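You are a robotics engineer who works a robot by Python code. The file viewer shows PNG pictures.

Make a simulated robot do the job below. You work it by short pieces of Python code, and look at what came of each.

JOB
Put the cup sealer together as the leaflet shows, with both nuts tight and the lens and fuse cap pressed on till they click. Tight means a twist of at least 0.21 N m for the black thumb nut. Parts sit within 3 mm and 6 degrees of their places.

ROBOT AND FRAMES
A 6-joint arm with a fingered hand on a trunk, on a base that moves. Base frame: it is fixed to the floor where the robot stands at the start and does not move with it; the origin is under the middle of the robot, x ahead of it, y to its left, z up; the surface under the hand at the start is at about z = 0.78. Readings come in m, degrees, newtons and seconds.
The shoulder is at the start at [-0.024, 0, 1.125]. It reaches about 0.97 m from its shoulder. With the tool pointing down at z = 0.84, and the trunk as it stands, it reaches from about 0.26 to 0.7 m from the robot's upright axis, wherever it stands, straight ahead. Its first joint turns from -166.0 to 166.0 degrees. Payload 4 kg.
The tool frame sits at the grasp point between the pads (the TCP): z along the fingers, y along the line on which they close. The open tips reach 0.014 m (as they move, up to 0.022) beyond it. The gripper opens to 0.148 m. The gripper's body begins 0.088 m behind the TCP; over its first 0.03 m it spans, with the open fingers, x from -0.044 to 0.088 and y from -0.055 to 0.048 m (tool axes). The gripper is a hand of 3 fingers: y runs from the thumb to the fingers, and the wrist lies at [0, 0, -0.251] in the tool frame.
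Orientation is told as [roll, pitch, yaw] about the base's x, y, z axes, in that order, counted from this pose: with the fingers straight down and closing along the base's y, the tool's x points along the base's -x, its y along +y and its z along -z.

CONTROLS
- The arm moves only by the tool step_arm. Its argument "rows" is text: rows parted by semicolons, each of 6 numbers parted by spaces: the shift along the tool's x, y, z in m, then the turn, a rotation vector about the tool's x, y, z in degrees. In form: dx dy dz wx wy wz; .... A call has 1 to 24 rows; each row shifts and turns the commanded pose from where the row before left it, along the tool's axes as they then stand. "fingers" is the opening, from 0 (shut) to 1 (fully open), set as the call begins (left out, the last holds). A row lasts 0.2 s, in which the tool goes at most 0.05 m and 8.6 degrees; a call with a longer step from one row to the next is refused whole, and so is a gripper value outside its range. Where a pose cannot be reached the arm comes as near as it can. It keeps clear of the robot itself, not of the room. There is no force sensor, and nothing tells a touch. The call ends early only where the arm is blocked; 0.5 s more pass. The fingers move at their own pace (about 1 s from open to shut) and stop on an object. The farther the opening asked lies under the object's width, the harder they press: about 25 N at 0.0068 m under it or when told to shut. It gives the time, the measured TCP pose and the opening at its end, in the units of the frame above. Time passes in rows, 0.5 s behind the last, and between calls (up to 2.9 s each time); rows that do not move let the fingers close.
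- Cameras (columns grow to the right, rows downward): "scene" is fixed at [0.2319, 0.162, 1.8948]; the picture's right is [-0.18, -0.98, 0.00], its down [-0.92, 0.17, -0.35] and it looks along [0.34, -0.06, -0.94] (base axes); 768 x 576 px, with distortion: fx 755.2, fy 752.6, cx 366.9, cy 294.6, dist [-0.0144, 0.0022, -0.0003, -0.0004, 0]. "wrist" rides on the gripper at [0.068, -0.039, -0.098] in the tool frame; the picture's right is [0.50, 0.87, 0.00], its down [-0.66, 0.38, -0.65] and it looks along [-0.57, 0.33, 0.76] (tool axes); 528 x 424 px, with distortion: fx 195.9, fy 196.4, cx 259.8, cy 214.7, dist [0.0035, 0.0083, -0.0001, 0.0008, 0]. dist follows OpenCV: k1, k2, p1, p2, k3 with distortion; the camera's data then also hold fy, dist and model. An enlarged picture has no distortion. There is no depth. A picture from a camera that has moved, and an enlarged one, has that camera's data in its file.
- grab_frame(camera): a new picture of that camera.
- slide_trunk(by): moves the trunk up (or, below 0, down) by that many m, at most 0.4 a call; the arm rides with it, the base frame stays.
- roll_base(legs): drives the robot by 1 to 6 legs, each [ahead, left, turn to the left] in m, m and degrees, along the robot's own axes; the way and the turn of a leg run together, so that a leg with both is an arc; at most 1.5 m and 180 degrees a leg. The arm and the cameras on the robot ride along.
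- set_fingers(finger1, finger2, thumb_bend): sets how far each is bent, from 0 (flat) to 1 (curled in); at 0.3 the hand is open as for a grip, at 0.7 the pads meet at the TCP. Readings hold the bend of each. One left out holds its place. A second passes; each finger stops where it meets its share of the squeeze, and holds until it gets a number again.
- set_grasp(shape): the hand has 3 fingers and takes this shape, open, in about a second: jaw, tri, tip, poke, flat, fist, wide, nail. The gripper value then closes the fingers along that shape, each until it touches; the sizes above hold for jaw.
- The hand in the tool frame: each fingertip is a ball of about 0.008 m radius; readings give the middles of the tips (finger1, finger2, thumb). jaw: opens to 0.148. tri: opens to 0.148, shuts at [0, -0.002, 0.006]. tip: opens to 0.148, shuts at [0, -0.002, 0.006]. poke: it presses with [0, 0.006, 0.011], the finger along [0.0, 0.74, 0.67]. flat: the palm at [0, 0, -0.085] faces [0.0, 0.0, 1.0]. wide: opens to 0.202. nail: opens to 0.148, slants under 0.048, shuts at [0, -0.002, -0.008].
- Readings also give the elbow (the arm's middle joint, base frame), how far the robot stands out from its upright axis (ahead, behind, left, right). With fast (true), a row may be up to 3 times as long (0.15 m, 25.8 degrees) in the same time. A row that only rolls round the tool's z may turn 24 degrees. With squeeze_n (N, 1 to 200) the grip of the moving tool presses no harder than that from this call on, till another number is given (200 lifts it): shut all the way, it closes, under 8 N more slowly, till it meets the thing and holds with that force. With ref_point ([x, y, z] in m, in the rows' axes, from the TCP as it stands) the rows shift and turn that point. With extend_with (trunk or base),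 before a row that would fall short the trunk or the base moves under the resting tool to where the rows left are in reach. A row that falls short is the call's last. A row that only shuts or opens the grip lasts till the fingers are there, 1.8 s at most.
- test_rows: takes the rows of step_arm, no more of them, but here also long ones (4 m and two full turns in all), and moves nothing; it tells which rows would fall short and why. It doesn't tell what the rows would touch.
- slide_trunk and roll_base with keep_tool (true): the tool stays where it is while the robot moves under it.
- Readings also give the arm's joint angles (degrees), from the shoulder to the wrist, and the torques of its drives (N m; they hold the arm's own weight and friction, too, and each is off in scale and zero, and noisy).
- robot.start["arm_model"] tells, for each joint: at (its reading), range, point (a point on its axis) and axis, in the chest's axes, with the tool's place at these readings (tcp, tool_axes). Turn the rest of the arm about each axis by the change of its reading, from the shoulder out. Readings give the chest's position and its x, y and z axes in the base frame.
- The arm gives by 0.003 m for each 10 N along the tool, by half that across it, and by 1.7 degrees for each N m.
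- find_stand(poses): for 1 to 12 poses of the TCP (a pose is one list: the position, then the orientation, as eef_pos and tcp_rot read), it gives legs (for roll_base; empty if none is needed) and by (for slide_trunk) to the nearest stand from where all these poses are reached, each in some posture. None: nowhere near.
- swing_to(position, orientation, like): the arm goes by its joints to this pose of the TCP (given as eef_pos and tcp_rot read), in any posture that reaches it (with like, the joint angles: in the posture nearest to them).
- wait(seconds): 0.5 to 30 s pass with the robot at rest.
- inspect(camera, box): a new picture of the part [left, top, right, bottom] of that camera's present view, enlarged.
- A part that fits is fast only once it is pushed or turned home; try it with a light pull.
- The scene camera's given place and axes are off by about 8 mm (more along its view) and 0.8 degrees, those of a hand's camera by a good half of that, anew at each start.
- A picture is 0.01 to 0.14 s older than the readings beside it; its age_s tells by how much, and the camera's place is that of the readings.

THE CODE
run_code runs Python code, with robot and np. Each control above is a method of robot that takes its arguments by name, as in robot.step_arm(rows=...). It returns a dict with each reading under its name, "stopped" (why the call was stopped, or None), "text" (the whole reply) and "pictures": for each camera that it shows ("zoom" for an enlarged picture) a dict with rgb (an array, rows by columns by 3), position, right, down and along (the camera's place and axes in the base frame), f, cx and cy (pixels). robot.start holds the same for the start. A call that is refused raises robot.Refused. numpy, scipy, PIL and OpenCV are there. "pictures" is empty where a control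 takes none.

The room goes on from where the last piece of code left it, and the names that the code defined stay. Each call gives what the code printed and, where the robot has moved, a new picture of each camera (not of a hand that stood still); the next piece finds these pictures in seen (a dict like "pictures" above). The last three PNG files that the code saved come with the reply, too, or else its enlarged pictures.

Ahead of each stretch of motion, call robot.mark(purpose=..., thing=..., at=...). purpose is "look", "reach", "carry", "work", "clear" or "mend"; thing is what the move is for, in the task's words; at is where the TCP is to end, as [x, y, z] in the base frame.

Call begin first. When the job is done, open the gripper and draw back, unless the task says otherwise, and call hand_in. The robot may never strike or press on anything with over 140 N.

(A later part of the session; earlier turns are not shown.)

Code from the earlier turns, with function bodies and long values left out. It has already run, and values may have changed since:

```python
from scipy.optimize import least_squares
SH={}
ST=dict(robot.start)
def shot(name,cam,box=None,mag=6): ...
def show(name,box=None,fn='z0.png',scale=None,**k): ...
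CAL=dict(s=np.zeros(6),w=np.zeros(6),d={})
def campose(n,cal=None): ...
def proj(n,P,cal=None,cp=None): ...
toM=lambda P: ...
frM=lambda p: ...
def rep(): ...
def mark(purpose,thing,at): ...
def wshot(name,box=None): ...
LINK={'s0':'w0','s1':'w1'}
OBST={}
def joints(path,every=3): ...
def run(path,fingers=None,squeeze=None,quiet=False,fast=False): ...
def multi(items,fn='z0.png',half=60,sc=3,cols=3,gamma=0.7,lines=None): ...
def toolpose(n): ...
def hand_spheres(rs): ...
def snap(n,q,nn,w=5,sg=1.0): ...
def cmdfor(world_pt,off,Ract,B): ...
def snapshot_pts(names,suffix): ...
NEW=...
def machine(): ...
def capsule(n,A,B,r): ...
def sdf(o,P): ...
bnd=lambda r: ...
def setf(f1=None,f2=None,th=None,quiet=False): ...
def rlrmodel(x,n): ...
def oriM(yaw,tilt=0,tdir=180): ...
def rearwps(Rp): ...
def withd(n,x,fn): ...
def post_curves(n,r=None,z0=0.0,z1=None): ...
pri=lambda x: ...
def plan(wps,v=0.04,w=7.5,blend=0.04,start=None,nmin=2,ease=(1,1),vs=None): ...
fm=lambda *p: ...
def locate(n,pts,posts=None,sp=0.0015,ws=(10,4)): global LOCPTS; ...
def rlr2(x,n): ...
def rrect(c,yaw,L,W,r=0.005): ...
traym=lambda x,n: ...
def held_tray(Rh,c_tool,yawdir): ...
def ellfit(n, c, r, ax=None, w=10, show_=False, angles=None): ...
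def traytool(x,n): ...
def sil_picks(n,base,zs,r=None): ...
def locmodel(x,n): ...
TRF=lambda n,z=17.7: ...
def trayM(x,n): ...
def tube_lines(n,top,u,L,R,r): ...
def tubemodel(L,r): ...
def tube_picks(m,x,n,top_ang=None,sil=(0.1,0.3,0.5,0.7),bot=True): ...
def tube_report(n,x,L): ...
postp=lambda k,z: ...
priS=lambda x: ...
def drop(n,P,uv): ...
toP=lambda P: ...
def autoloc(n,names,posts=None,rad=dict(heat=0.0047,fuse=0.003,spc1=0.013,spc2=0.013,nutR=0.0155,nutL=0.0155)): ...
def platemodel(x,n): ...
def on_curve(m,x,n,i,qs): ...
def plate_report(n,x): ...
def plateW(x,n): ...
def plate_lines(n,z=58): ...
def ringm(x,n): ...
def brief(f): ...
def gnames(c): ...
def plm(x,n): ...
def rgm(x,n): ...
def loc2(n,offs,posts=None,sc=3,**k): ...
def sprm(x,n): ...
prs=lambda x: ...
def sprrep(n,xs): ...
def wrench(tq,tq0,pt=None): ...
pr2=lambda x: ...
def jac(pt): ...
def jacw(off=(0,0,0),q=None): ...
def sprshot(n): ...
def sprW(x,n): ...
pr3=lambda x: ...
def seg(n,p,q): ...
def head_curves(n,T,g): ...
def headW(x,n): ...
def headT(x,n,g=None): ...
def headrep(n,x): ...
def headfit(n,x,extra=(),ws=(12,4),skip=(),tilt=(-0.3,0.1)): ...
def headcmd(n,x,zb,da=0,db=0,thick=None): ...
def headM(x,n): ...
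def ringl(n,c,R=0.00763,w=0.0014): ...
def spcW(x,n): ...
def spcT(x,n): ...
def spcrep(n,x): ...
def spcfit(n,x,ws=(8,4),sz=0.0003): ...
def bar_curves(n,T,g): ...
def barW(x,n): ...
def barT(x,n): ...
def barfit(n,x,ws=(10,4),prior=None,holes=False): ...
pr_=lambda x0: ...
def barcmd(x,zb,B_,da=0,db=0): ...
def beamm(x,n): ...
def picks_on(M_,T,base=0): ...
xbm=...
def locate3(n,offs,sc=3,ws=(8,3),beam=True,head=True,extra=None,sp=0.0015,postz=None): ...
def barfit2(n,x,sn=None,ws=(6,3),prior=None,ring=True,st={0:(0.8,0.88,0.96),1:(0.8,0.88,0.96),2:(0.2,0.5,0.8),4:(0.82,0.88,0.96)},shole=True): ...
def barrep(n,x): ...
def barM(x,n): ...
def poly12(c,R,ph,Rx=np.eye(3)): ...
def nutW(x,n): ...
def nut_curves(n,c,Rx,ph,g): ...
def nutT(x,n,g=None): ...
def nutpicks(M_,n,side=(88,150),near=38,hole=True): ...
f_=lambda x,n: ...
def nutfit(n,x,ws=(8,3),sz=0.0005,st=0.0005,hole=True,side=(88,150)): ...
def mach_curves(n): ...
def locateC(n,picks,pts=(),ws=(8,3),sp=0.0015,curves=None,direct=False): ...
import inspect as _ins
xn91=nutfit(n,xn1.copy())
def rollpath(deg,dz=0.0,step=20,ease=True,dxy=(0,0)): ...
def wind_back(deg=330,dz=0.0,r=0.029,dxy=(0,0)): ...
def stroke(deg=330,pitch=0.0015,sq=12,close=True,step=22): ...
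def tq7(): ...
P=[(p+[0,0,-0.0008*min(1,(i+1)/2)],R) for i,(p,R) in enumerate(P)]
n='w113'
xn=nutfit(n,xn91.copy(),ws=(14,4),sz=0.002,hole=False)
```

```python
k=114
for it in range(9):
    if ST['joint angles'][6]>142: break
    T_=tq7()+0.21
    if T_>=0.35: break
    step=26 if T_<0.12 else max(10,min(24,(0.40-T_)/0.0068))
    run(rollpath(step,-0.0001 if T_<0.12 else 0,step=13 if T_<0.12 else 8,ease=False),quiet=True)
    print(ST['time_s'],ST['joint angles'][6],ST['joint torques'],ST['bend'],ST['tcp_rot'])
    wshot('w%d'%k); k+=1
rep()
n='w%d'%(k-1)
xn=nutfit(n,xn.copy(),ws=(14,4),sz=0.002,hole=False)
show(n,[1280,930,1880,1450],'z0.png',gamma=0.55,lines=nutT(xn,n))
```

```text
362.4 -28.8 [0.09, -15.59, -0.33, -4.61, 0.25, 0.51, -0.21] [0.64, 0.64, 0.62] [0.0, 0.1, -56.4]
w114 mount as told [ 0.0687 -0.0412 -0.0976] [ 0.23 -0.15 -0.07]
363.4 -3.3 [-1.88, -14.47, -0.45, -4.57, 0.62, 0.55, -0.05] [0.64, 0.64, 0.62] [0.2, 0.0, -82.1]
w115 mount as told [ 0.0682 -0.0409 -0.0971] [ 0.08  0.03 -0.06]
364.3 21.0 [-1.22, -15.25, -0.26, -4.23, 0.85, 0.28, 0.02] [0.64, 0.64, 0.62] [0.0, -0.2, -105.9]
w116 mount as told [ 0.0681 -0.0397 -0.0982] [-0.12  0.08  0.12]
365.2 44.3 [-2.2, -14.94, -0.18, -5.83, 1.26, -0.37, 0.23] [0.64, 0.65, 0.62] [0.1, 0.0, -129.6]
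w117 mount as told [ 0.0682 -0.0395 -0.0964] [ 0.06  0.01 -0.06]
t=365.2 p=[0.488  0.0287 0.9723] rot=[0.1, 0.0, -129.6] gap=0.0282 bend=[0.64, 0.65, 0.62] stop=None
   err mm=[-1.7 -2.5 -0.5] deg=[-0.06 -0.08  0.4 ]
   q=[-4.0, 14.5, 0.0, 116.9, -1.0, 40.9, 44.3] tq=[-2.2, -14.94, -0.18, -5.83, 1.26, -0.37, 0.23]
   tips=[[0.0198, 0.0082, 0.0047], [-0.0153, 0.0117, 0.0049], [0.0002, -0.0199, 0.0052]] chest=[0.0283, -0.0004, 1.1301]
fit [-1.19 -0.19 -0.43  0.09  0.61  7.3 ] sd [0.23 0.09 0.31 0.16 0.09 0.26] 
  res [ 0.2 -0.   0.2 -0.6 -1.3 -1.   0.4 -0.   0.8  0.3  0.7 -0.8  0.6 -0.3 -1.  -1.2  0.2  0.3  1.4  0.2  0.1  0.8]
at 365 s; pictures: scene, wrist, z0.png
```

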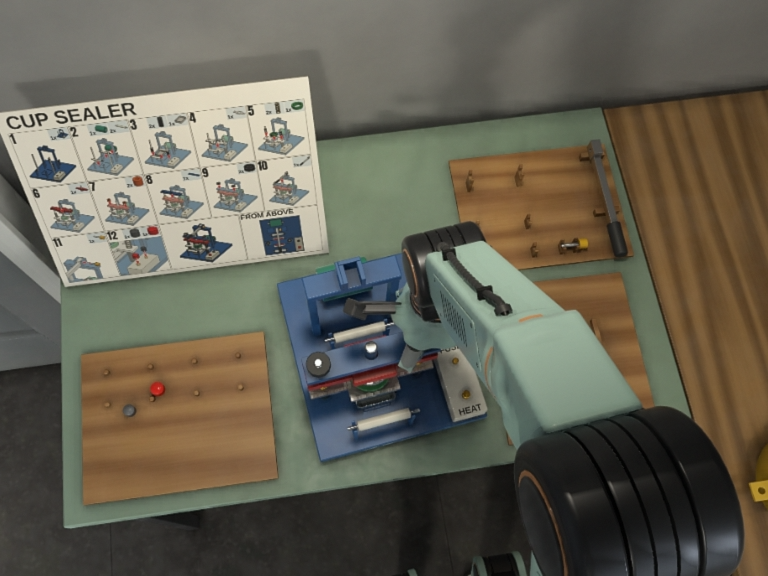

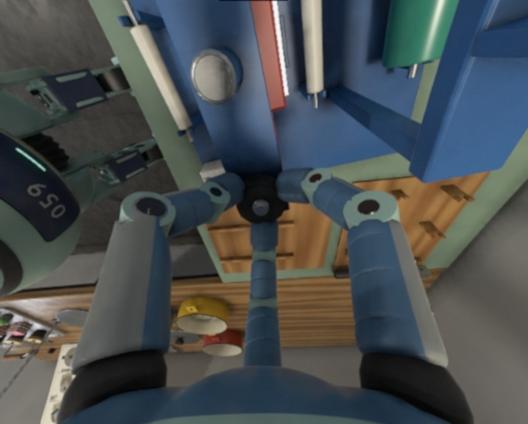

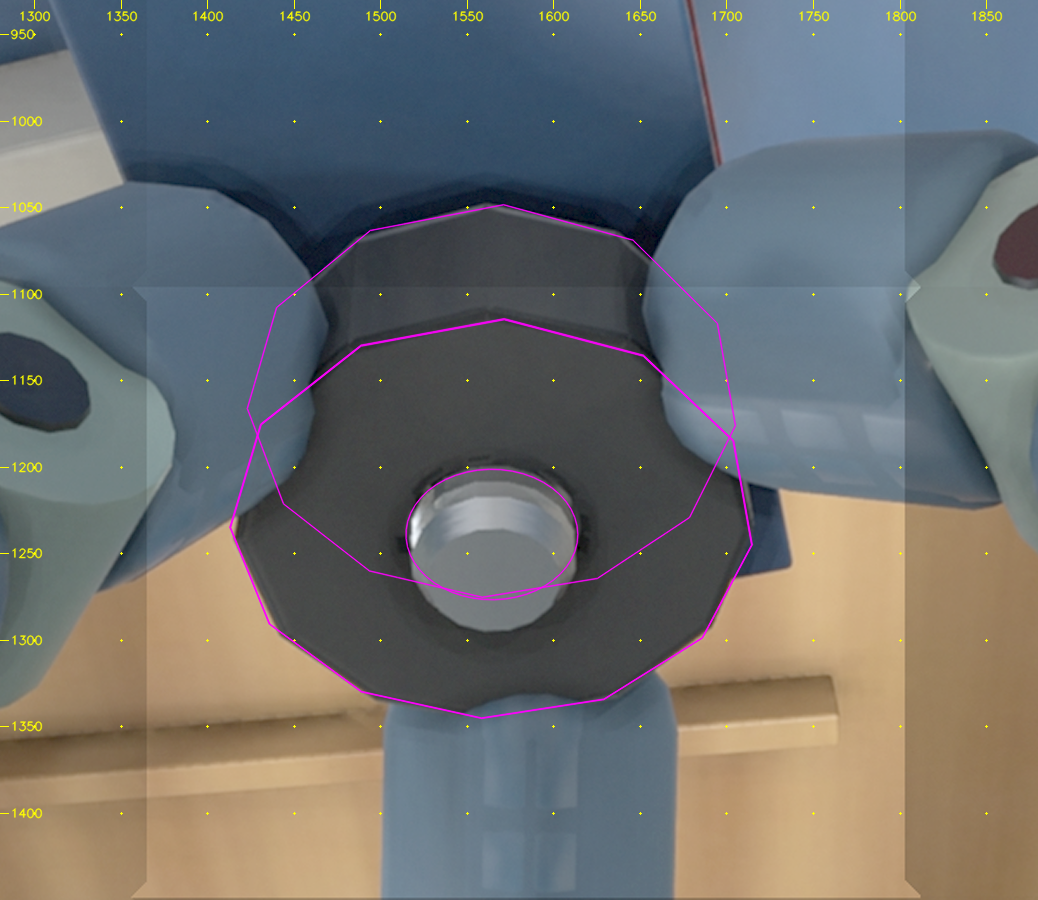

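```python
print(OBST['clevis'],OBST['beam'], xbm*1e3)
cc=fm(97,0,200)
for n_ in SH:
    s=SH[n_]
    if s['cam']!='wrist': continue
    C,R=campose(n_)
    if (cc-C)@R[:,2]<=0: continue
    u,v=proj(n_,cc)
    if 150<u<3020 and 150<v<2400 and s['img'][int(v),int(u)].sum()>0 and np.linalg.norm(cc-C)<0.3: print(n_,int(u),int(v),(toM(C)*1e3).round(0),round(np.linalg.norm(cc-C),3),n_ in CAL['d'],end=' | ')
```

```text
('M', array([[ 0.083, -0.018,  0.187],
       [ 0.114,  0.022,  0.214]])) ('M', array([[ 0.083 , -0.0635,  0.174 ],
       [ 0.113 ,  0.0635,  0.187 ]])) [ 82.1505 112.9498 -63.3526  63.2126 174.8384 187.4372]
w22 1286 1583 [-78.  83. 331.] 0.234 True | w26 1958 1559 [-80. -74. 330.] 0.232 True | w46 1183 1578 [-79.  66. 324.] 0.225 True | w47 1160 1617 [-81.  69. 317.] 0.224 True | w48 1123 1768 [-81.  67. 289.] 0.21 True | w49 1126 1744 [-81.  68. 293.] 0.212 True | w50 1132 1742 [-80.  67. 294.] 0.211 True | w51 1112 1805 [-73.  64. 291.] 0.203 False | w53 1134 1700 [-80.  68. 302.] 0.215 False | w56 1967 1608 [-79. -72. 318.] 0.224 True | w57 1994 1713 [-80. -72. 298.] 0.215 True | w58 2011 1761 [-77. -71. 289.] 0.208 False | w60 1979 1691 [-81. -71. 303.] 0.217 True | w63 1562 1531 [-80.  -2. 336.] 0.223 True | w64 1552 1597 [-78.  -2. 321.] 0.212 True | w65 1555 1658 [-76.  -0. 309.] 0.205 True | w66 1556 1688 [-76.   1. 303.] 0.201 False | w67 1544 1998 [-76.   2. 258.] 0.182 False | w68 1560 1643 [-80.  -1. 312.] 0.21 True | w71 1133 1705 [-79.  68. 300.] 0.214 True | w72 1079 1878 [-77.  69. 273.] 0.201 False | w74 1145 1693 [-80.  68. 303.] 0.215 False | w76 1988 1703 [-79. -71. 300.] 0.215 True | w79 1980 1702 [-83. -72. 302.] 0.219 False | w84 1555 1683 [-89.   4. 304.] 0.213 True | w85 1547 1815 [-89.   4. 281.] 0.202 True | w86 1537 1918 [-88.   4.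 265.] 0.196 True | w88 1562 1674 [-86.  -2. 310.] 0.214 True | w95 1840 1919 [-45. 136. 273.] 0.21 False | w101 2266 1841 [ -7. 150. 269.] 0.195 False | w103 2741 1572 [ 38. 142. 270.] 0.169 False | w106 683 1529 [  23. -146.  292.] 0.188 True | w112 576 1685 [  22. -144.  271.] 0.178 False | w113 2114 1877 [-79. -63. 269.] 0.2 False | w114 2510 1720 [-68. -29. 270.] 0.181 False | w115 2939 1411 [-43.  -4. 269.] 0.156 False |
at 365 s; pictures: none, as the robot has not moved
```

```python
show('w111',[0,700,750,1700],'z0.png',gamma=0.5)
show('w95',[1620,1680,2120,2120],'z1.png',gamma=0.5)
show('w103',[2300,1150,3168,1900],'z2.png',gamma=0.5)
```

```text
at 365 s; pictures: z0.png, z1.png, z2.png
```

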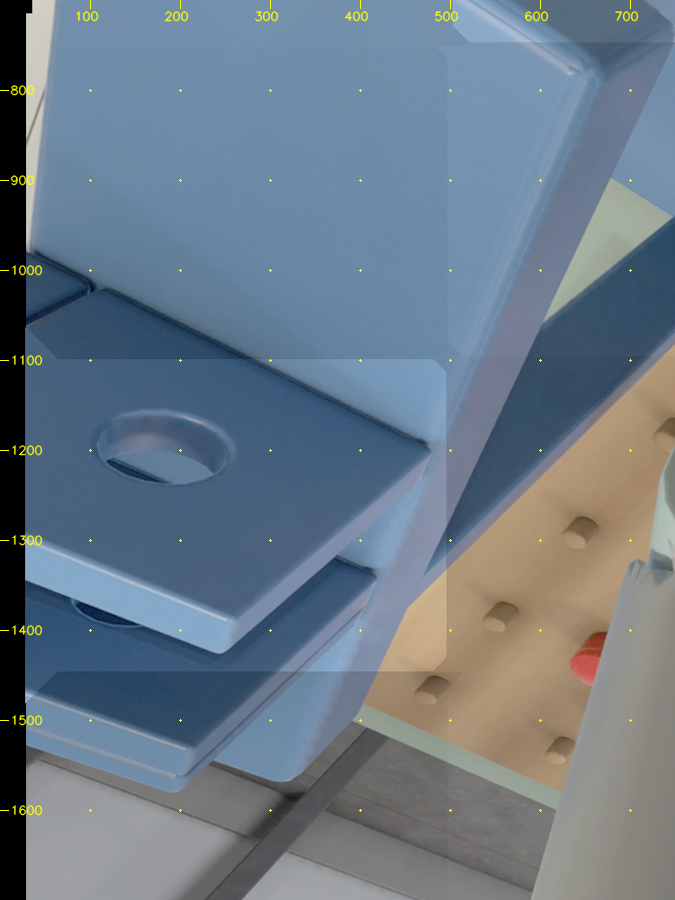

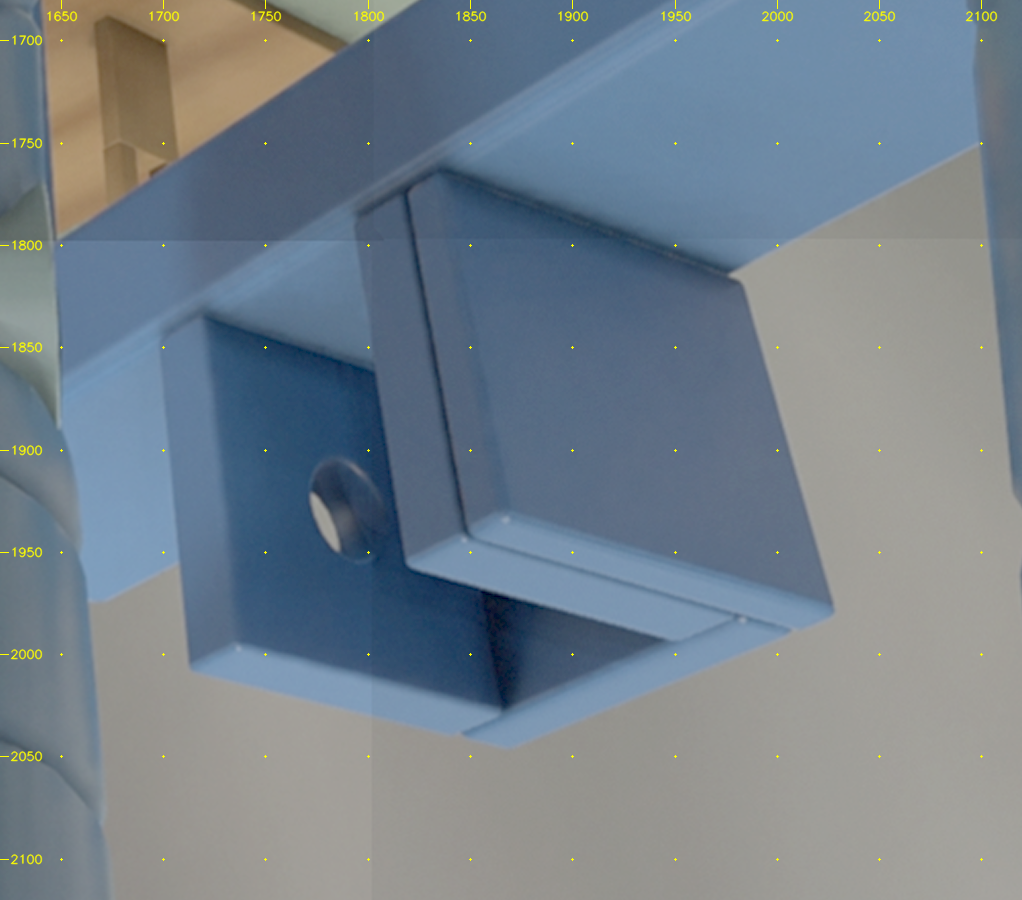

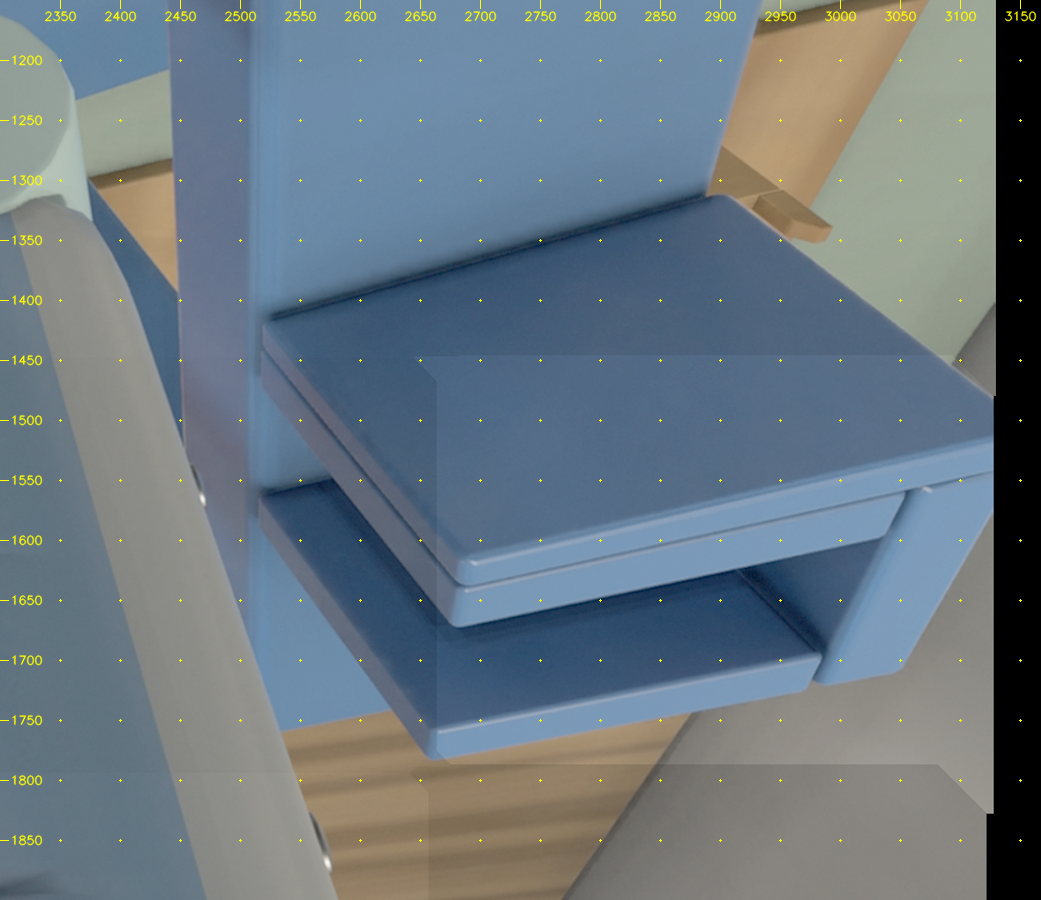

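```python
# clevis params (m): a0,a1,a2,bc,bi,bo,bs,z0,zt,ah,zh,rh
xc0=np.array([84,109,114,0,11,17,21,187.4,214,97,199,3.5])/1e3
def FM(a,b,z): return frM(np.array([a,b,z],float))
def clev_pts(x):
    a0,a1,a2,bc,bi,bo,bs,z0,zt,ah,zh,rh=x[:12]
    return dict(Rof0=FM(a0,bc-bo,z0),Roft=FM(a0,bc-bo,zt),Rift=FM(a0,bc-bi,zt),Rif0=FM(a0,bc-bi,z0),Lif0=FM(a0,bc+bi,z0),Lift=FM(a0,bc+bi,zt),Sft=FM(a0,bc+bs,zt),Sf0=FM(a0,bc+bs,z0),
                Rob0=FM(a1,bc-bo,z0),Sbt=FM(a2,bc+bs,zt),Sb0=FM(a2,bc+bs,z0),Ribt=FM(a1,bc-bi,zt),Robt=FM(a1,bc-bo,zt),Libt=FM(a1,bc+bi,zt),BRt=FM(a2,bc-bo,zt),Loft=FM(a0,bc+bo,zt),hRo=FM(ah,bc-bo,zh),hRi=FM(ah,bc-bi,zh))
cp=[('w111','Rof0',(479,1196)),('w111','Roft',(254,1390)),('w111','Rift',(247,1427)),('w111','Lif0',(417,1337)),('w111','Lift',(210,1531)),('w111','Sft',(198,1582)),('w111','Rob0',(113,1019)),('w111','hRo',(181,1197)),
    ('w95','Rof0',(1698,1843)),('w95','Rif0',(1720,1832)),('w95','Roft',(1712,2008)),('w95','Rift',(1736,1996)),('w95','Lif0',(1793,1786)),('w95','Lift',(1818,1957)),('w95','Sf0',(1836,1762)),('w95','Sft',(1867,1932)),('w95','Sbt',(2029,1979)),('w95','Sb0',(1983,1817)),('w95','Ribt',(1867,2029)),('w95','BRt',(1870,2046)),('w95','Loft',(1848,1943)),('w95','hRi',(1791,1929)),
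    ('w103','Sf0',(2521,1417)),('w103','Sft',(2686,1617)),('w103','Lift',(2678,1674)),('w103','Rif0',(2516,1562)),('w103','Rift',(2662,1760)),('w103','Roft',(2660,1784)),('w103','Sb0',(2905,1311)),('w103','Ribt',(2986,1693)),('w103','BRt',(3050,1709)),('w103','Libt',(3036,1598))]
def res(x): 
    P=clev_pts(x); return np.r_[np.concatenate([np.ravel(proj(n_,P[k]))-q for n_,k,q in cp]),(x-xc0)/0.01]
s=least_squares(res,xc0,x_scale=1e-3,loss='soft_l1',f_scale=3); xcl=s.x; print((xcl*1e3).round(1)); print(s.fun[:-12].reshape(-1,2).round(0).tolist())
for n_ in ['w111','w95','w103','w113','w114','w112']:
    print(n_,(toM(campose(n_)[0])*1e3).round(0))
multi([(n_,np.ravel(proj(n_,cc))) for n_ in ['w113','w114','w112','w106','w101','w76']],half=260,sc=0.75,cols=3,gamma=0.55)
```

```text
[ 82.9 109.  115.3  -0.4   9.   14.2  18.3 187.7 211.7  95.7 199.6   3.5]
[[1.0, 0.0], [-0.0, -1.0], [-4.0, -3.0], [4.0, -2.0], [-0.0, 1.0], [-3.0, -2.0], [-6.0, -4.0], [1.0, -1.0], [4.0, 9.0], [2.0, 8.0], [6.0, 8.0], [4.0, 10.0], [2.0, 10.0], [5.0, 9.0], [1.0, 9.0], [3.0, 12.0], [7.0, 12.0], [6.0, 7.0], [4.0, 9.0], [8.0, 8.0], [1.0, 11.0], [3.0, 7.0], [-14.0, 0.0], [-10.0, 4.0], [-11.0, -1.0], [-10.0, -2.0], [-10.0, -2.0], [-12.0, -3.0], [-8.0, -3.0], [-9.0, 2.0], [-3.0, -5.0], [-9.0, -3.0]]
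w111 [  55. -126.  273.]
w95 [-45. 136. 273.]
w103 [ 38. 142. 270.]
w113 [-79. -63. 269.]
w114 [-68. -29. 270.]
w112 [  22. -144.  271.]
at 365 s; pictures: z0.png
```

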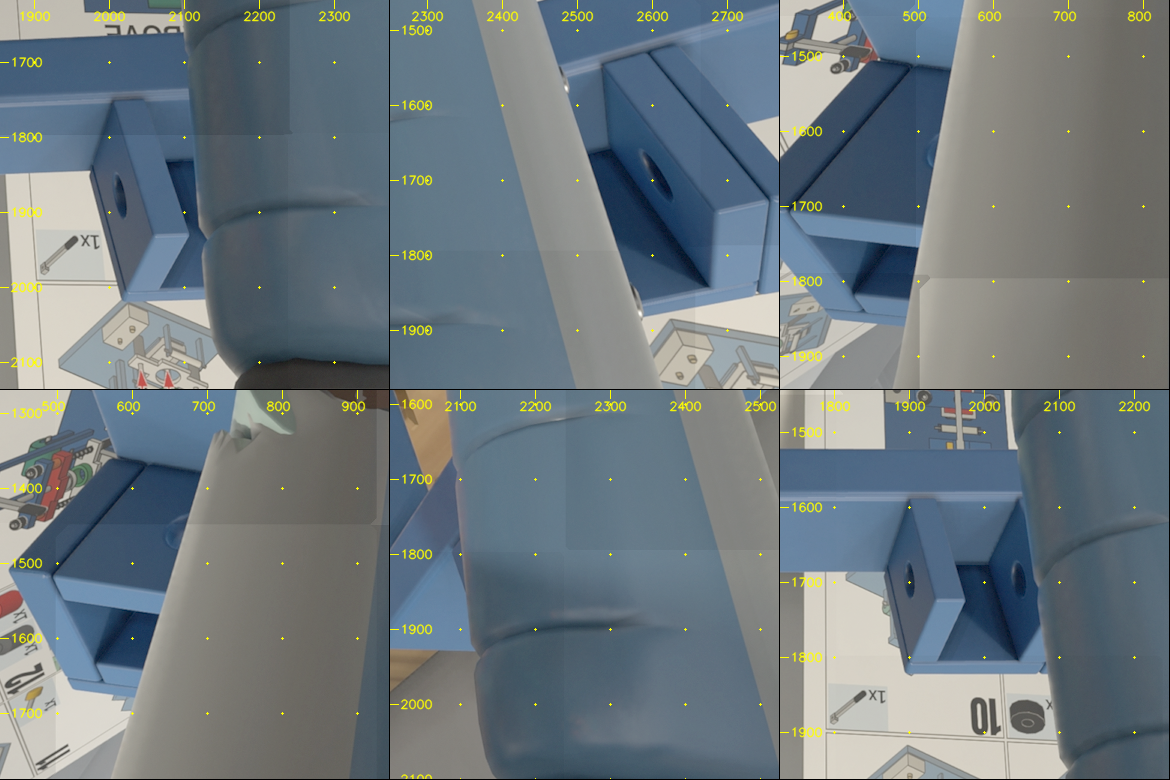

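```python
def bedges(lo,hi):
    V=lambda i,j,k:np.array([(lo,hi)[i][0],(lo,hi)[j][1],(lo,hi)[k][2]],float)
    return [(V(0,j,k),V(1,j,k)) for j in(0,1) for k in(0,1)]+[(V(i,0,k),V(i,1,k)) for i in(0,1) for k in(0,1)]+[(V(i,j,0),V(i,j,1)) for i in(0,1) for j in(0,1)]
def ray_hits(C,P,lo,hi,eps=0.00025):
    lo=np.array(lo)+eps; hi=np.array(hi)-eps; D=P-C; D=np.where(np.abs(D)<1e-9,1e-9,D)
    t0=(lo-C)/D; t1=(hi-C)/D; tn=np.minimum(t0,t1).max(1); tf=np.maximum(t0,t1).min(1)
    return (tn<tf)&(tn<1)&(tf>0)
def hand_hits(n,Pw,pad=0.004):
    wn=LINK.get(n,n); s=SH[wn]; tp,tR=toolpose(n); C=campose(n)[0]
    if SH[n]['cam']!='wrist': return np.zeros(len(Pw),bool)
    rs=[np.hypot(t[0],t[1]) for t in s['st']['fingertips']]
    S,N=hand_spheres(rs); m=np.array([k not in('cam','wrist') for k in N]); S=S[m]
    Q=tp+S[:,:3]@tR.T; D=Pw-C; L=np.linalg.norm(D,axis=1); U=D/L[:,None]
    t=np.clip((Q-C)@U.T,0,L[None,:]); d=np.linalg.norm((Q-C)[:,None,:]-t[...,None]*U[None],axis=2)
    return (d<S[:,3:4]+pad).any(0)
def clev_boxes(x):
    a0,a1,a2,bc,bi,bo,bs,z0,zt,ah,zh,rh,A0,A1,B0,B1,Z0=x[:17]
    return [([a0,bc-bo,z0],[a1,bc-bi,zt]),([a0,bc+bi,z0],[a1,bc+bo,zt]),([a0,bc+bo,z0],[a2,bc+bs,zt]),([a1,bc-bo,z0],[a2,bc+bo,zt]),([A0,B0,Z0],[A1,B1,z0])]
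def clev_curves3(x):
    a0,a1,a2,bc,bi,bo,bs,z0,zt,ah,zh,rh=x[:12]
    E=[np.array(e) for lo,hi in clev_boxes(x) for e in bedges(lo,hi)]
    t=np.linspace(0,2*np.pi,33)
    for b in (bc-bo,bc-bi,bc+bi): E.append(np.c_[ah+rh*np.cos(t),np.full(33,b),zh+rh*np.sin(t)])
    return E
def samp(L,t):
    f=t*(len(L)-1); i=min(int(f),len(L)-2); return L[i]+(L[i+1]-L[i])*(f-i)
def edge_obs(n,E,boxes,toW,toL,w=5,dens=0.005,skip=(),ming=0.12,pad=0.004):
    C=toL(campose(n)[0]); idx=[]; P=[]; T=[]
    for i,L in enumerate(E):
        if i in skip: continue
        ln=np.linalg.norm(np.diff(L,axis=0),axis=1).sum(); m=max(1,int(round(ln/dens))) if len(L)==2 else 12
        m=min(m,8) if len(L)==2 else m
        for t in (np.arange(m)+0.5)/m: idx.append((i,t)); P.append(samp(L,t)); T.append(samp(L,t+0.01)-samp(L,t-0.01))
    P=np.array(P);T=np.array(T); ok=np.ones(len(P),bool)
    for lo,hi in boxes: ok&=~ray_hits(C,P,lo,hi)
    Pw=np.array([toW(p) for p in P]); Pw2=np.array([toW(p) for p in P+T]); ok&=~hand_hits(n,Pw,pad)
    Cw,Rw=campose(n); ok&=(Pw-Cw)@Rw[:,2]>0.02
    uv=proj(n,Pw); uv2=proj(n,Pw2); H,W=SH[n]['img'].shape[:2]; out=[]
    for j in np.where(ok)[0]:
        u,v=uv[j]
        if not(70<u<W-70 and 60<v<H-60) or SH[n]['img'][int(v),int(u)].sum()==0: continue
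        tt=uv2[j]-uv[j]; tt/=np.linalg.norm(tt); nn=np.array([-tt[1],tt[0]])
        q=snap(n,uv[j],nn,w); 
        im=SH[n]['img']; g=np.linalg.norm(np.sqrt(im[int(round(q[1]+2.5*nn[1])),int(round(q[0]+2.5*nn[0]))].astype(float))-np.sqrt(im[int(round(q[1]-2.5*nn[1])),int(round(q[0]-2.5*nn[0]))].astype(float)))
        if g>ming*5 and abs((q-uv[j])@nn)<w-0.2: out.append((idx[j][0],idx[j][1],q,nn))
    return out
def bundle(x,curves3,boxes,toW,toL,shots,xprior,ws=(14,8,4),skip=(),extra=None,verbose=True,dens=0.005):
    # shots: {name:(sd_pos,sd_deg)}; toW(x,p), toL(x,p)
    names=list(shots); nx=len(x); d0={n:np.array(CAL['d'].get(n,np.zeros(6)),float) for n in names}; X=np.r_[x,np.concatenate([d0[n] for n in names])]
    def setd(X):
        for k,n in enumerate(names):
            if SH[n]['cam']=='wrist': CAL['d'][n]=X[nx+6*k:nx+6*k+6].copy()
    for w in ws:
        setd(X); xx=X[:nx]; E=curves3(xx); O={n:edge_obs(n,E,boxes(xx),lambda p:toW(xx,p),lambda p:toL(xx,p),w=w if SH[n]['cam']=='wrist' else min(w,4),skip=skip,dens=dens) for n in names}
        def res(X):
            setd(X); xx=X[:nx]; E=curves3(xx); r=[]
            for k,n in enumerate(names):
                if O[n]:
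                    P=toW(xx,np.array([samp(E[i],t) for i,t,_,_ in O[n]])); uv=proj(n,P)
                    r.append(((uv-np.array([o[2] for o in O[n]]))*np.array([o[3] for o in O[n]])).sum(1))
            r=np.concatenate(r); c=1.5; r=np.sign(r)*c*np.sqrt(np.log1p((r/c)**2))/1.5
            pr=[xprior(xx)]
            for k,n in enumerate(names):
                d=X[nx+6*k:nx+6*k+6]-d0[n]; pr.append(np.r_[d[:3]/shots[n][0],d[3:]/np.radians(shots[n][1])])
            if extra: pr.append(extra(xx))
            return np.r_[r,np.concatenate(pr)]
        s=least_squares(res,X,x_scale=1e-3,max_nfev=25); X=s.x
    setd(X)
    if verbose:
        sd=np.sqrt(np.diag(np.linalg.pinv(s.jac.T@s.jac))); print('x',(X[:nx]*1e3).round(2),'\nsd',(sd[:nx]*1e3).round(2))
        for k,n in enumerate(names): print(n,len(O[n]),(X[nx+6*k:nx+6*k+3]*1e3).round(2),np.degrees(X[nx+6*k+3:nx+6*k+6]).round(2))
    return X[:nx],O
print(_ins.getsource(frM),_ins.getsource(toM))
xcl2=np.r_[xcl,xbm[0],xbm[1],xbm[2],xbm[3],xbm[4]]
# first pull the unlocated shots onto the picks
for n_ in ['w95','w103','w111']:
    P=clev_pts(xcl); locp=[(P[k],q) for m,k,q in cp if m==n_]
    f=lambda d: np.r_[withd(n_,d,lambda:np.concatenate([np.ravel(proj(n_,p))-q for p,q in locp]))/3,d[:3]/0.001,d[3:]/np.radians(0.15)]
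    CAL['d'][n_]=least_squares(f,np.zeros(6),x_scale=1e-3).x; print(n_,(CAL['d'][n_]*1e3).round(2))
show('w76',[1800,1480,2150,1860],'z0.png',gamma=0.55,lines=[proj('w76',frM(L)) for L in clev_curves3(xcl2)])
show('w71',[950,1480,1330,1860],'z1.png',gamma=0.55,lines=[proj('w71',frM(L)) for L in clev_curves3(xcl2)])
show('s104',[1960,1500,2260,1780],'z2.png',gamma=0.75,lines=[proj('s104',frM(L)) for L in clev_curves3(xcl2)])
```

```text
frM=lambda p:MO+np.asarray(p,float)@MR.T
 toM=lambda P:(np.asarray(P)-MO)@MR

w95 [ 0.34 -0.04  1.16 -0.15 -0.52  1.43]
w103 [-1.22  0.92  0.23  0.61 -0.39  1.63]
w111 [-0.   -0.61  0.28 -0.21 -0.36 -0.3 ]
at 365 s; pictures: z0.png, z1.png, z2.png
```

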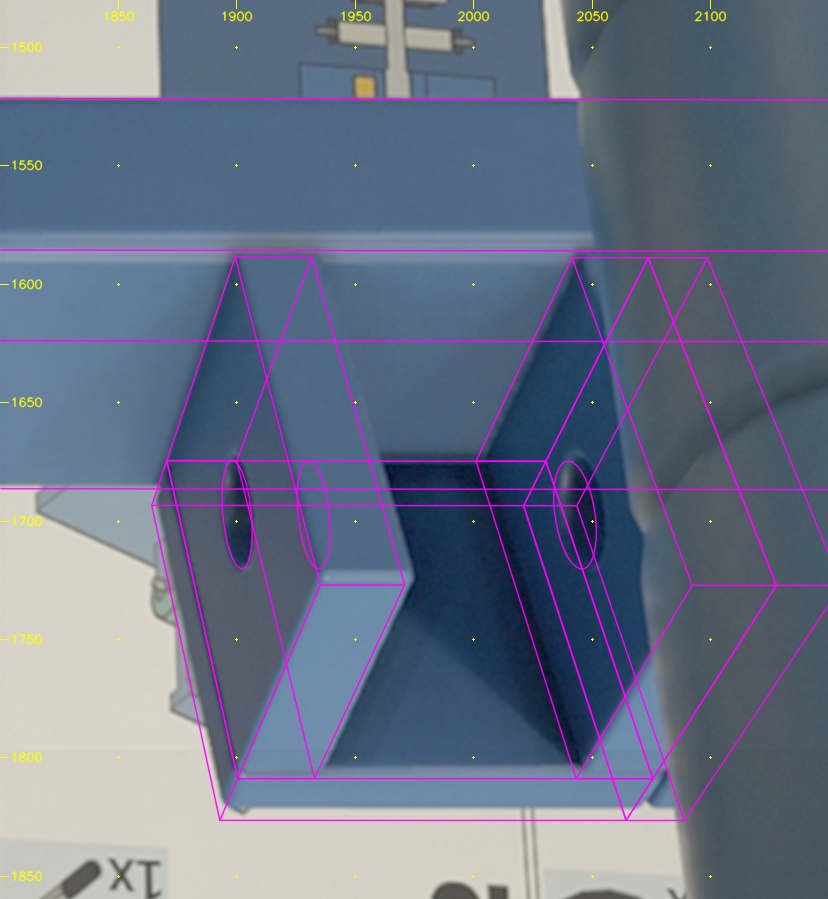

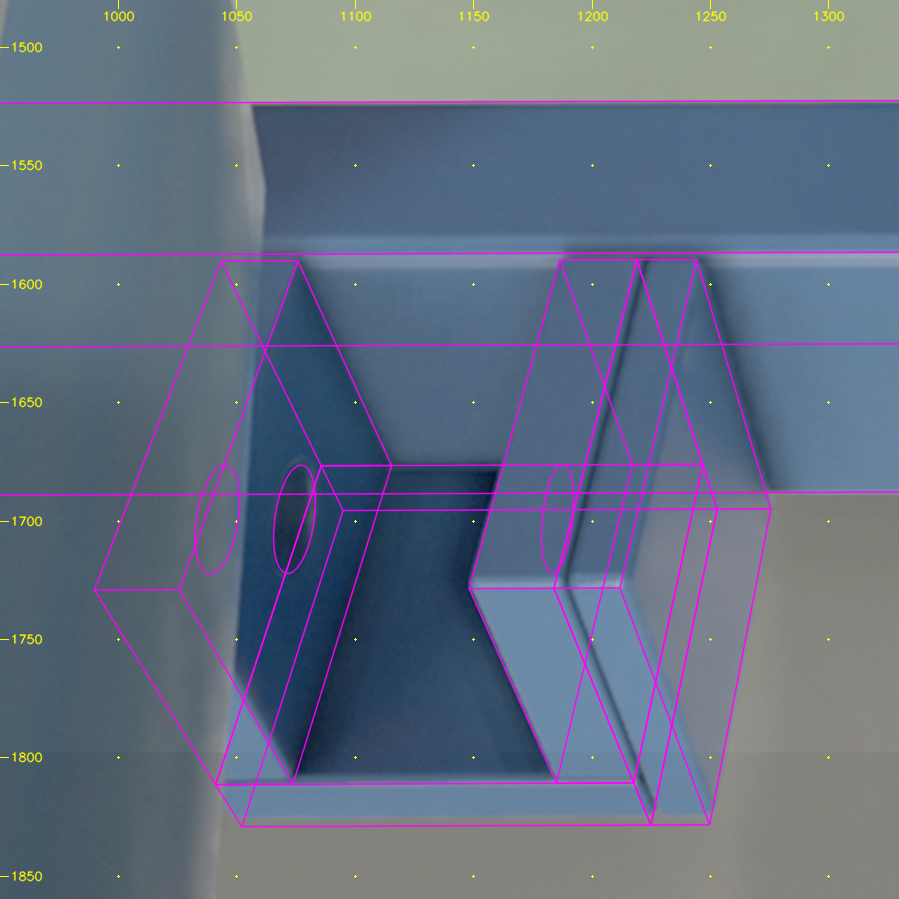

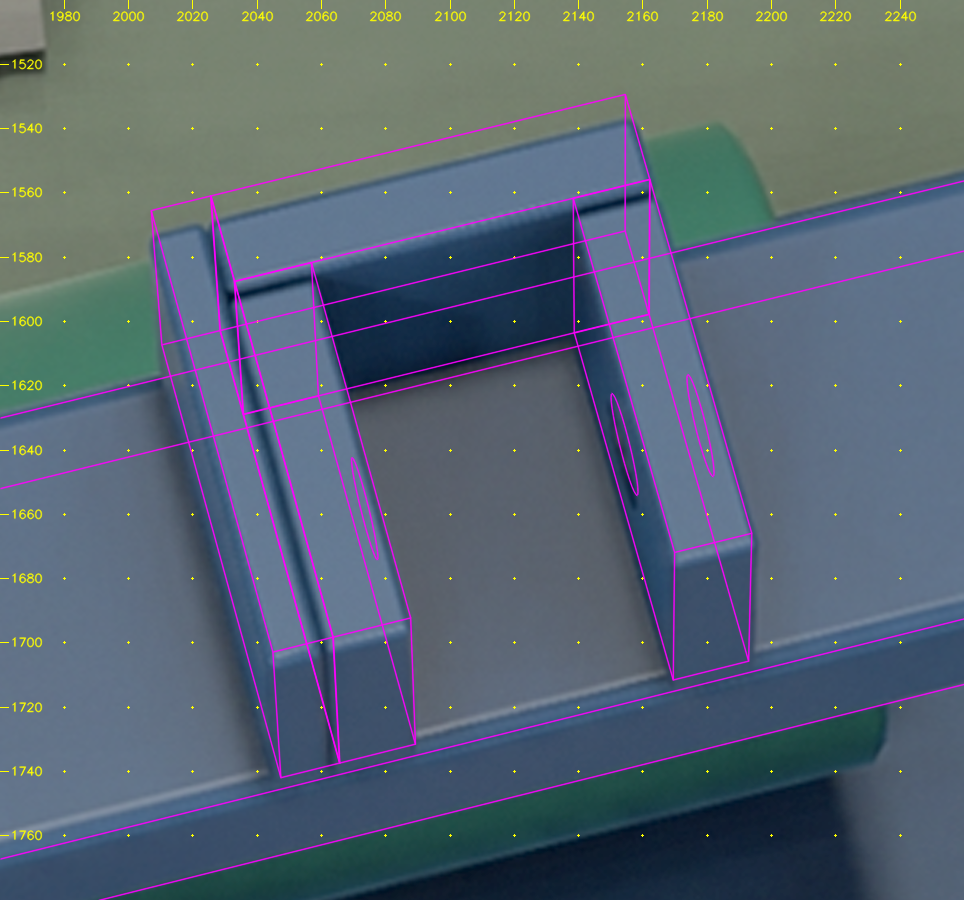

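```python
xs_=xcl2.copy(); xs_[1]=0.1083; xs_[2]=0.1138; xs_[5]=0.0147; xs_[6]=0.0187; xs_[8]=0.2113; xs_[3]=-0.0002
shots={'w76':(0.0003,0.04),'w71':(0.0003,0.04),'w56':(0.0003,0.04),'w46':(0.0003,0.04),'w60':(0.0003,0.04),'w106':(0.0005,0.08),'w111':(0.001,0.15),'w95':(0.001,0.15),'w103':(0.001,0.15),'w113':(0.0012,0.15),'w114':(0.0012,0.15),'w100':(0.0012,0.15),'s104':(1,1)}
DSAVE={k:np.array(v) for k,v in CAL['d'].items()}
xcl3,O=bundle(xs_,clev_curves3,clev_boxes,lambda x,p:frM(p),lambda x,p:toM(p),shots,lambda x:(x-xs_)/0.003,ws=(12,7,4))
def ovl(n_,box,fn,E,O,toW,gamma=0.55):
    L=[proj(n_,toW(e)) for e in E]+[np.array([q-nn*2.0+0,q+nn*2.0]) for _,_,q,nn in O.get(n_,[])]
    show(n_,box,fn,gamma=gamma,lines=L)
ovl('w111',[0,700,750,1700],'z0.png',clev_curves3(xcl3),O,frM)
ovl('w95',[1620,1680,2120,2120],'z1.png',clev_curves3(xcl3),O,frM)
ovl('w76',[1800,1480,2150,1860],'z2.png',clev_curves3(xcl3),O,frM)
```

```text
x [ 82.31 108.11 113.84  -0.22   8.92  14.73  18.64 187.8  211.63  95.16 199.95   3.61  81.71 113.2  -63.65  63.61 175.25] 
sd [0.1  0.11 0.11 0.05 0.03 0.03 0.04 0.18 0.17 0.11 0.18 0.03 0.1  0.13 0.1  0.08 0.2 ]
w76 78 [-0.89 -0.35 -1.02] [-0.03 -0.11 -0.12]
w71 71 [-0.59 -1.39  0.84] [ 0.08 -0.18  0.05]
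w56 72 [-2.19 -0.85 -0.28] [-0.04 -0.18  0.04]
w46 72 [-0.6  -0.17  0.74] [-0.06 -0.06  0.12]
w60 120 [-0.29 -1.24  0.2 ] [-0.02 -0.12  0.05]
w106 50 [ 0.74  0.73 -0.81] [ 0.01 -0.16 -0.12]
w111 83 [-0.29 -0.13 -0.24] [ 0.21 -0.01  0.05]
w95 34 [-0.14 -0.43  1.07] [ 0.03 -0.07  0.11]
w103 93 [-0.74 -0.39 -0.66] [ 0.14 -0.1  -0.15]
w113 31 [ 0.34 -0.71 -0.24] [ 0.04 -0.04  0.04]
w114 53 [-0.26 -0.66 -0.16] [-0.03  0.03 -0.03]
w100 52 [-0.34  0.62  1.61] [-0.12 -0.12  0.03]
s104 153 [0. 0. 0.] [0. 0. 0.]
at 365 s; pictures: z0.png, z1.png, z2.png
```

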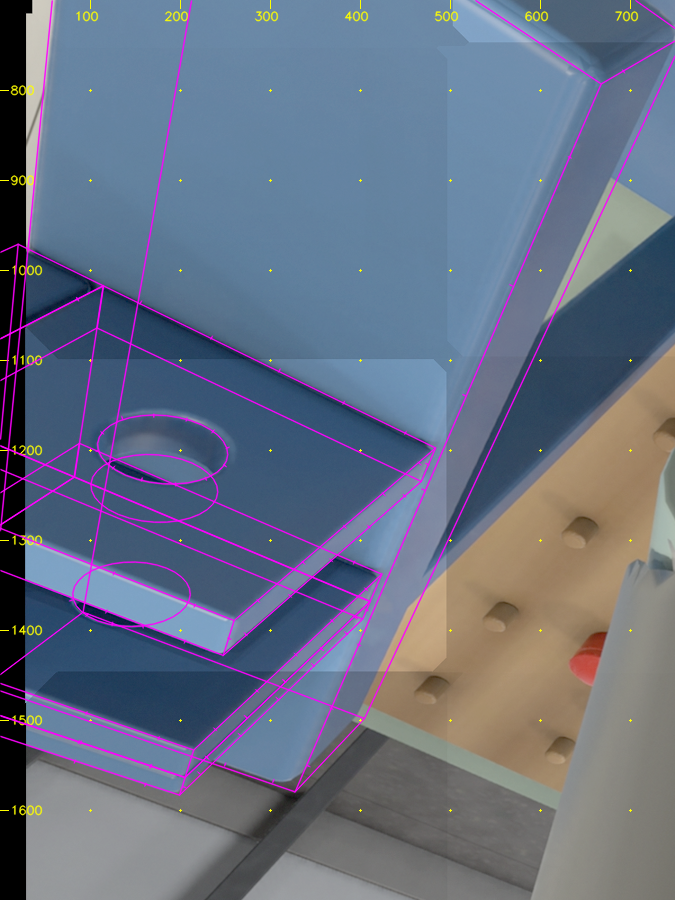

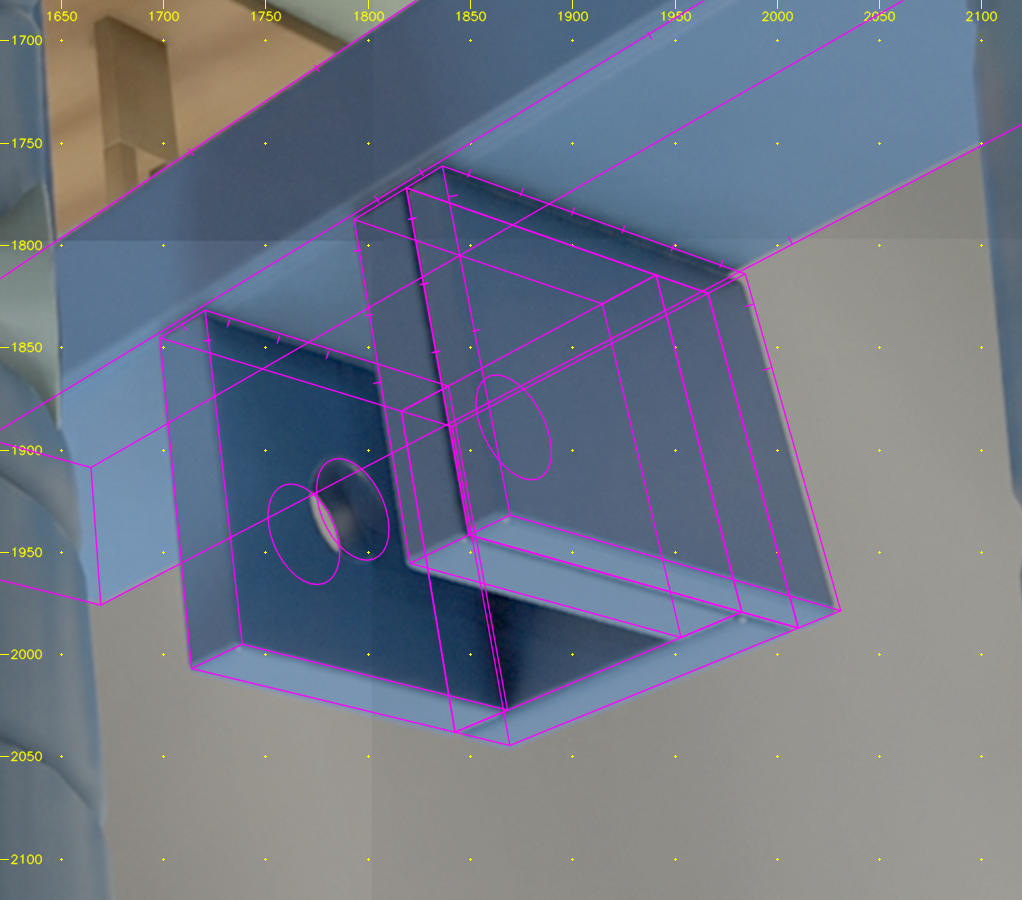

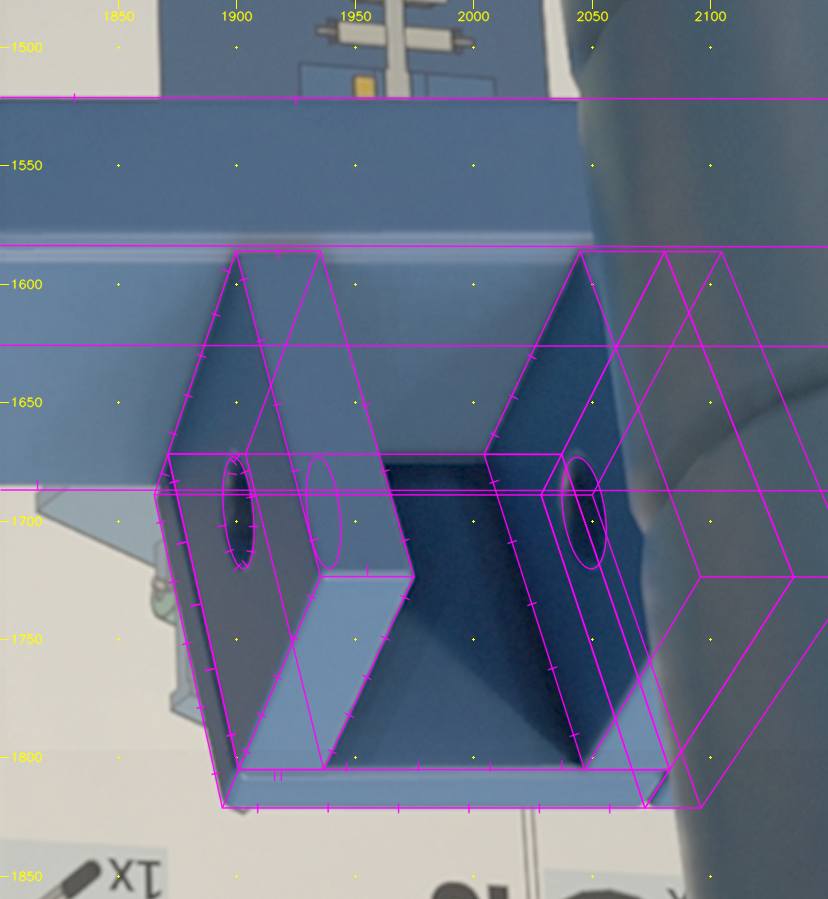

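```python
shot('s117','scene'); LINK['s117']='w117'
show('s117',[3200,750,3900,1650],'z0.png',gamma=0.7)
show('s117',[1550,900,1950,1280],'z1.png',gamma=0.9)
show('s117',[300,1250,1400,1720],'z2.png',gamma=0.9)
lc=np.array([0.72,-0.335,0.812])
for n_ in SH:
    s=SH[n_]
    if s['cam']!='wrist': continue
    C,R=campose(n_)
    if (lc-C)@R[:,2]<=0: continue
    u,v=proj(n_,lc)
    if 100<u<3070 and 100<v<2450 and s['img'][int(v),int(u)].sum()>0 and np.linalg.norm(lc-C)<0.42: print(n_,int(u),int(v),C.round(2),round(np.linalg.norm(lc-C),3),n_ in CAL['d'],bool(hand_hits(n_,lc[None])[0]),end=' |\n')
print(NEW)
```

```text
w2 906 1448 [ 0.7  -0.09  0.98] 0.298 True False |
w3 690 1794 [ 0.73 -0.09  0.91] 0.262 True True |
w5 733 1601 [ 0.74 -0.09  0.95] 0.277 False True |
w61 1061 1740 [ 0.48 -0.21  0.94] 0.299 False True |
w62 1062 1688 [ 0.48 -0.21  0.96] 0.304 False True |
{'r1L': array([ 0.701 , -0.1085,  0.8049]), 'r1R': array([ 0.695 , -0.2125,  0.805 ]), 'r2L': array([ 0.6509, -0.1058,  0.805 ]), 'r2R': array([ 0.6454, -0.2098,  0.805 ]), 'pinT': array([ 0.6441, -0.2425,  0.8026]), 'levH': array([ 0.7993, -0.3329,  0.8128]), 'lev1': array([ 0.7867, -0.3326,  0.8245]), 'b2nr': array([ 0.6127, -0.3601,  0.7856]), 'b2fl': array([ 0.8368, -0.1028,  0.7855])}
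at 365 s; pictures: z0.png, z1.png, z2.png
```

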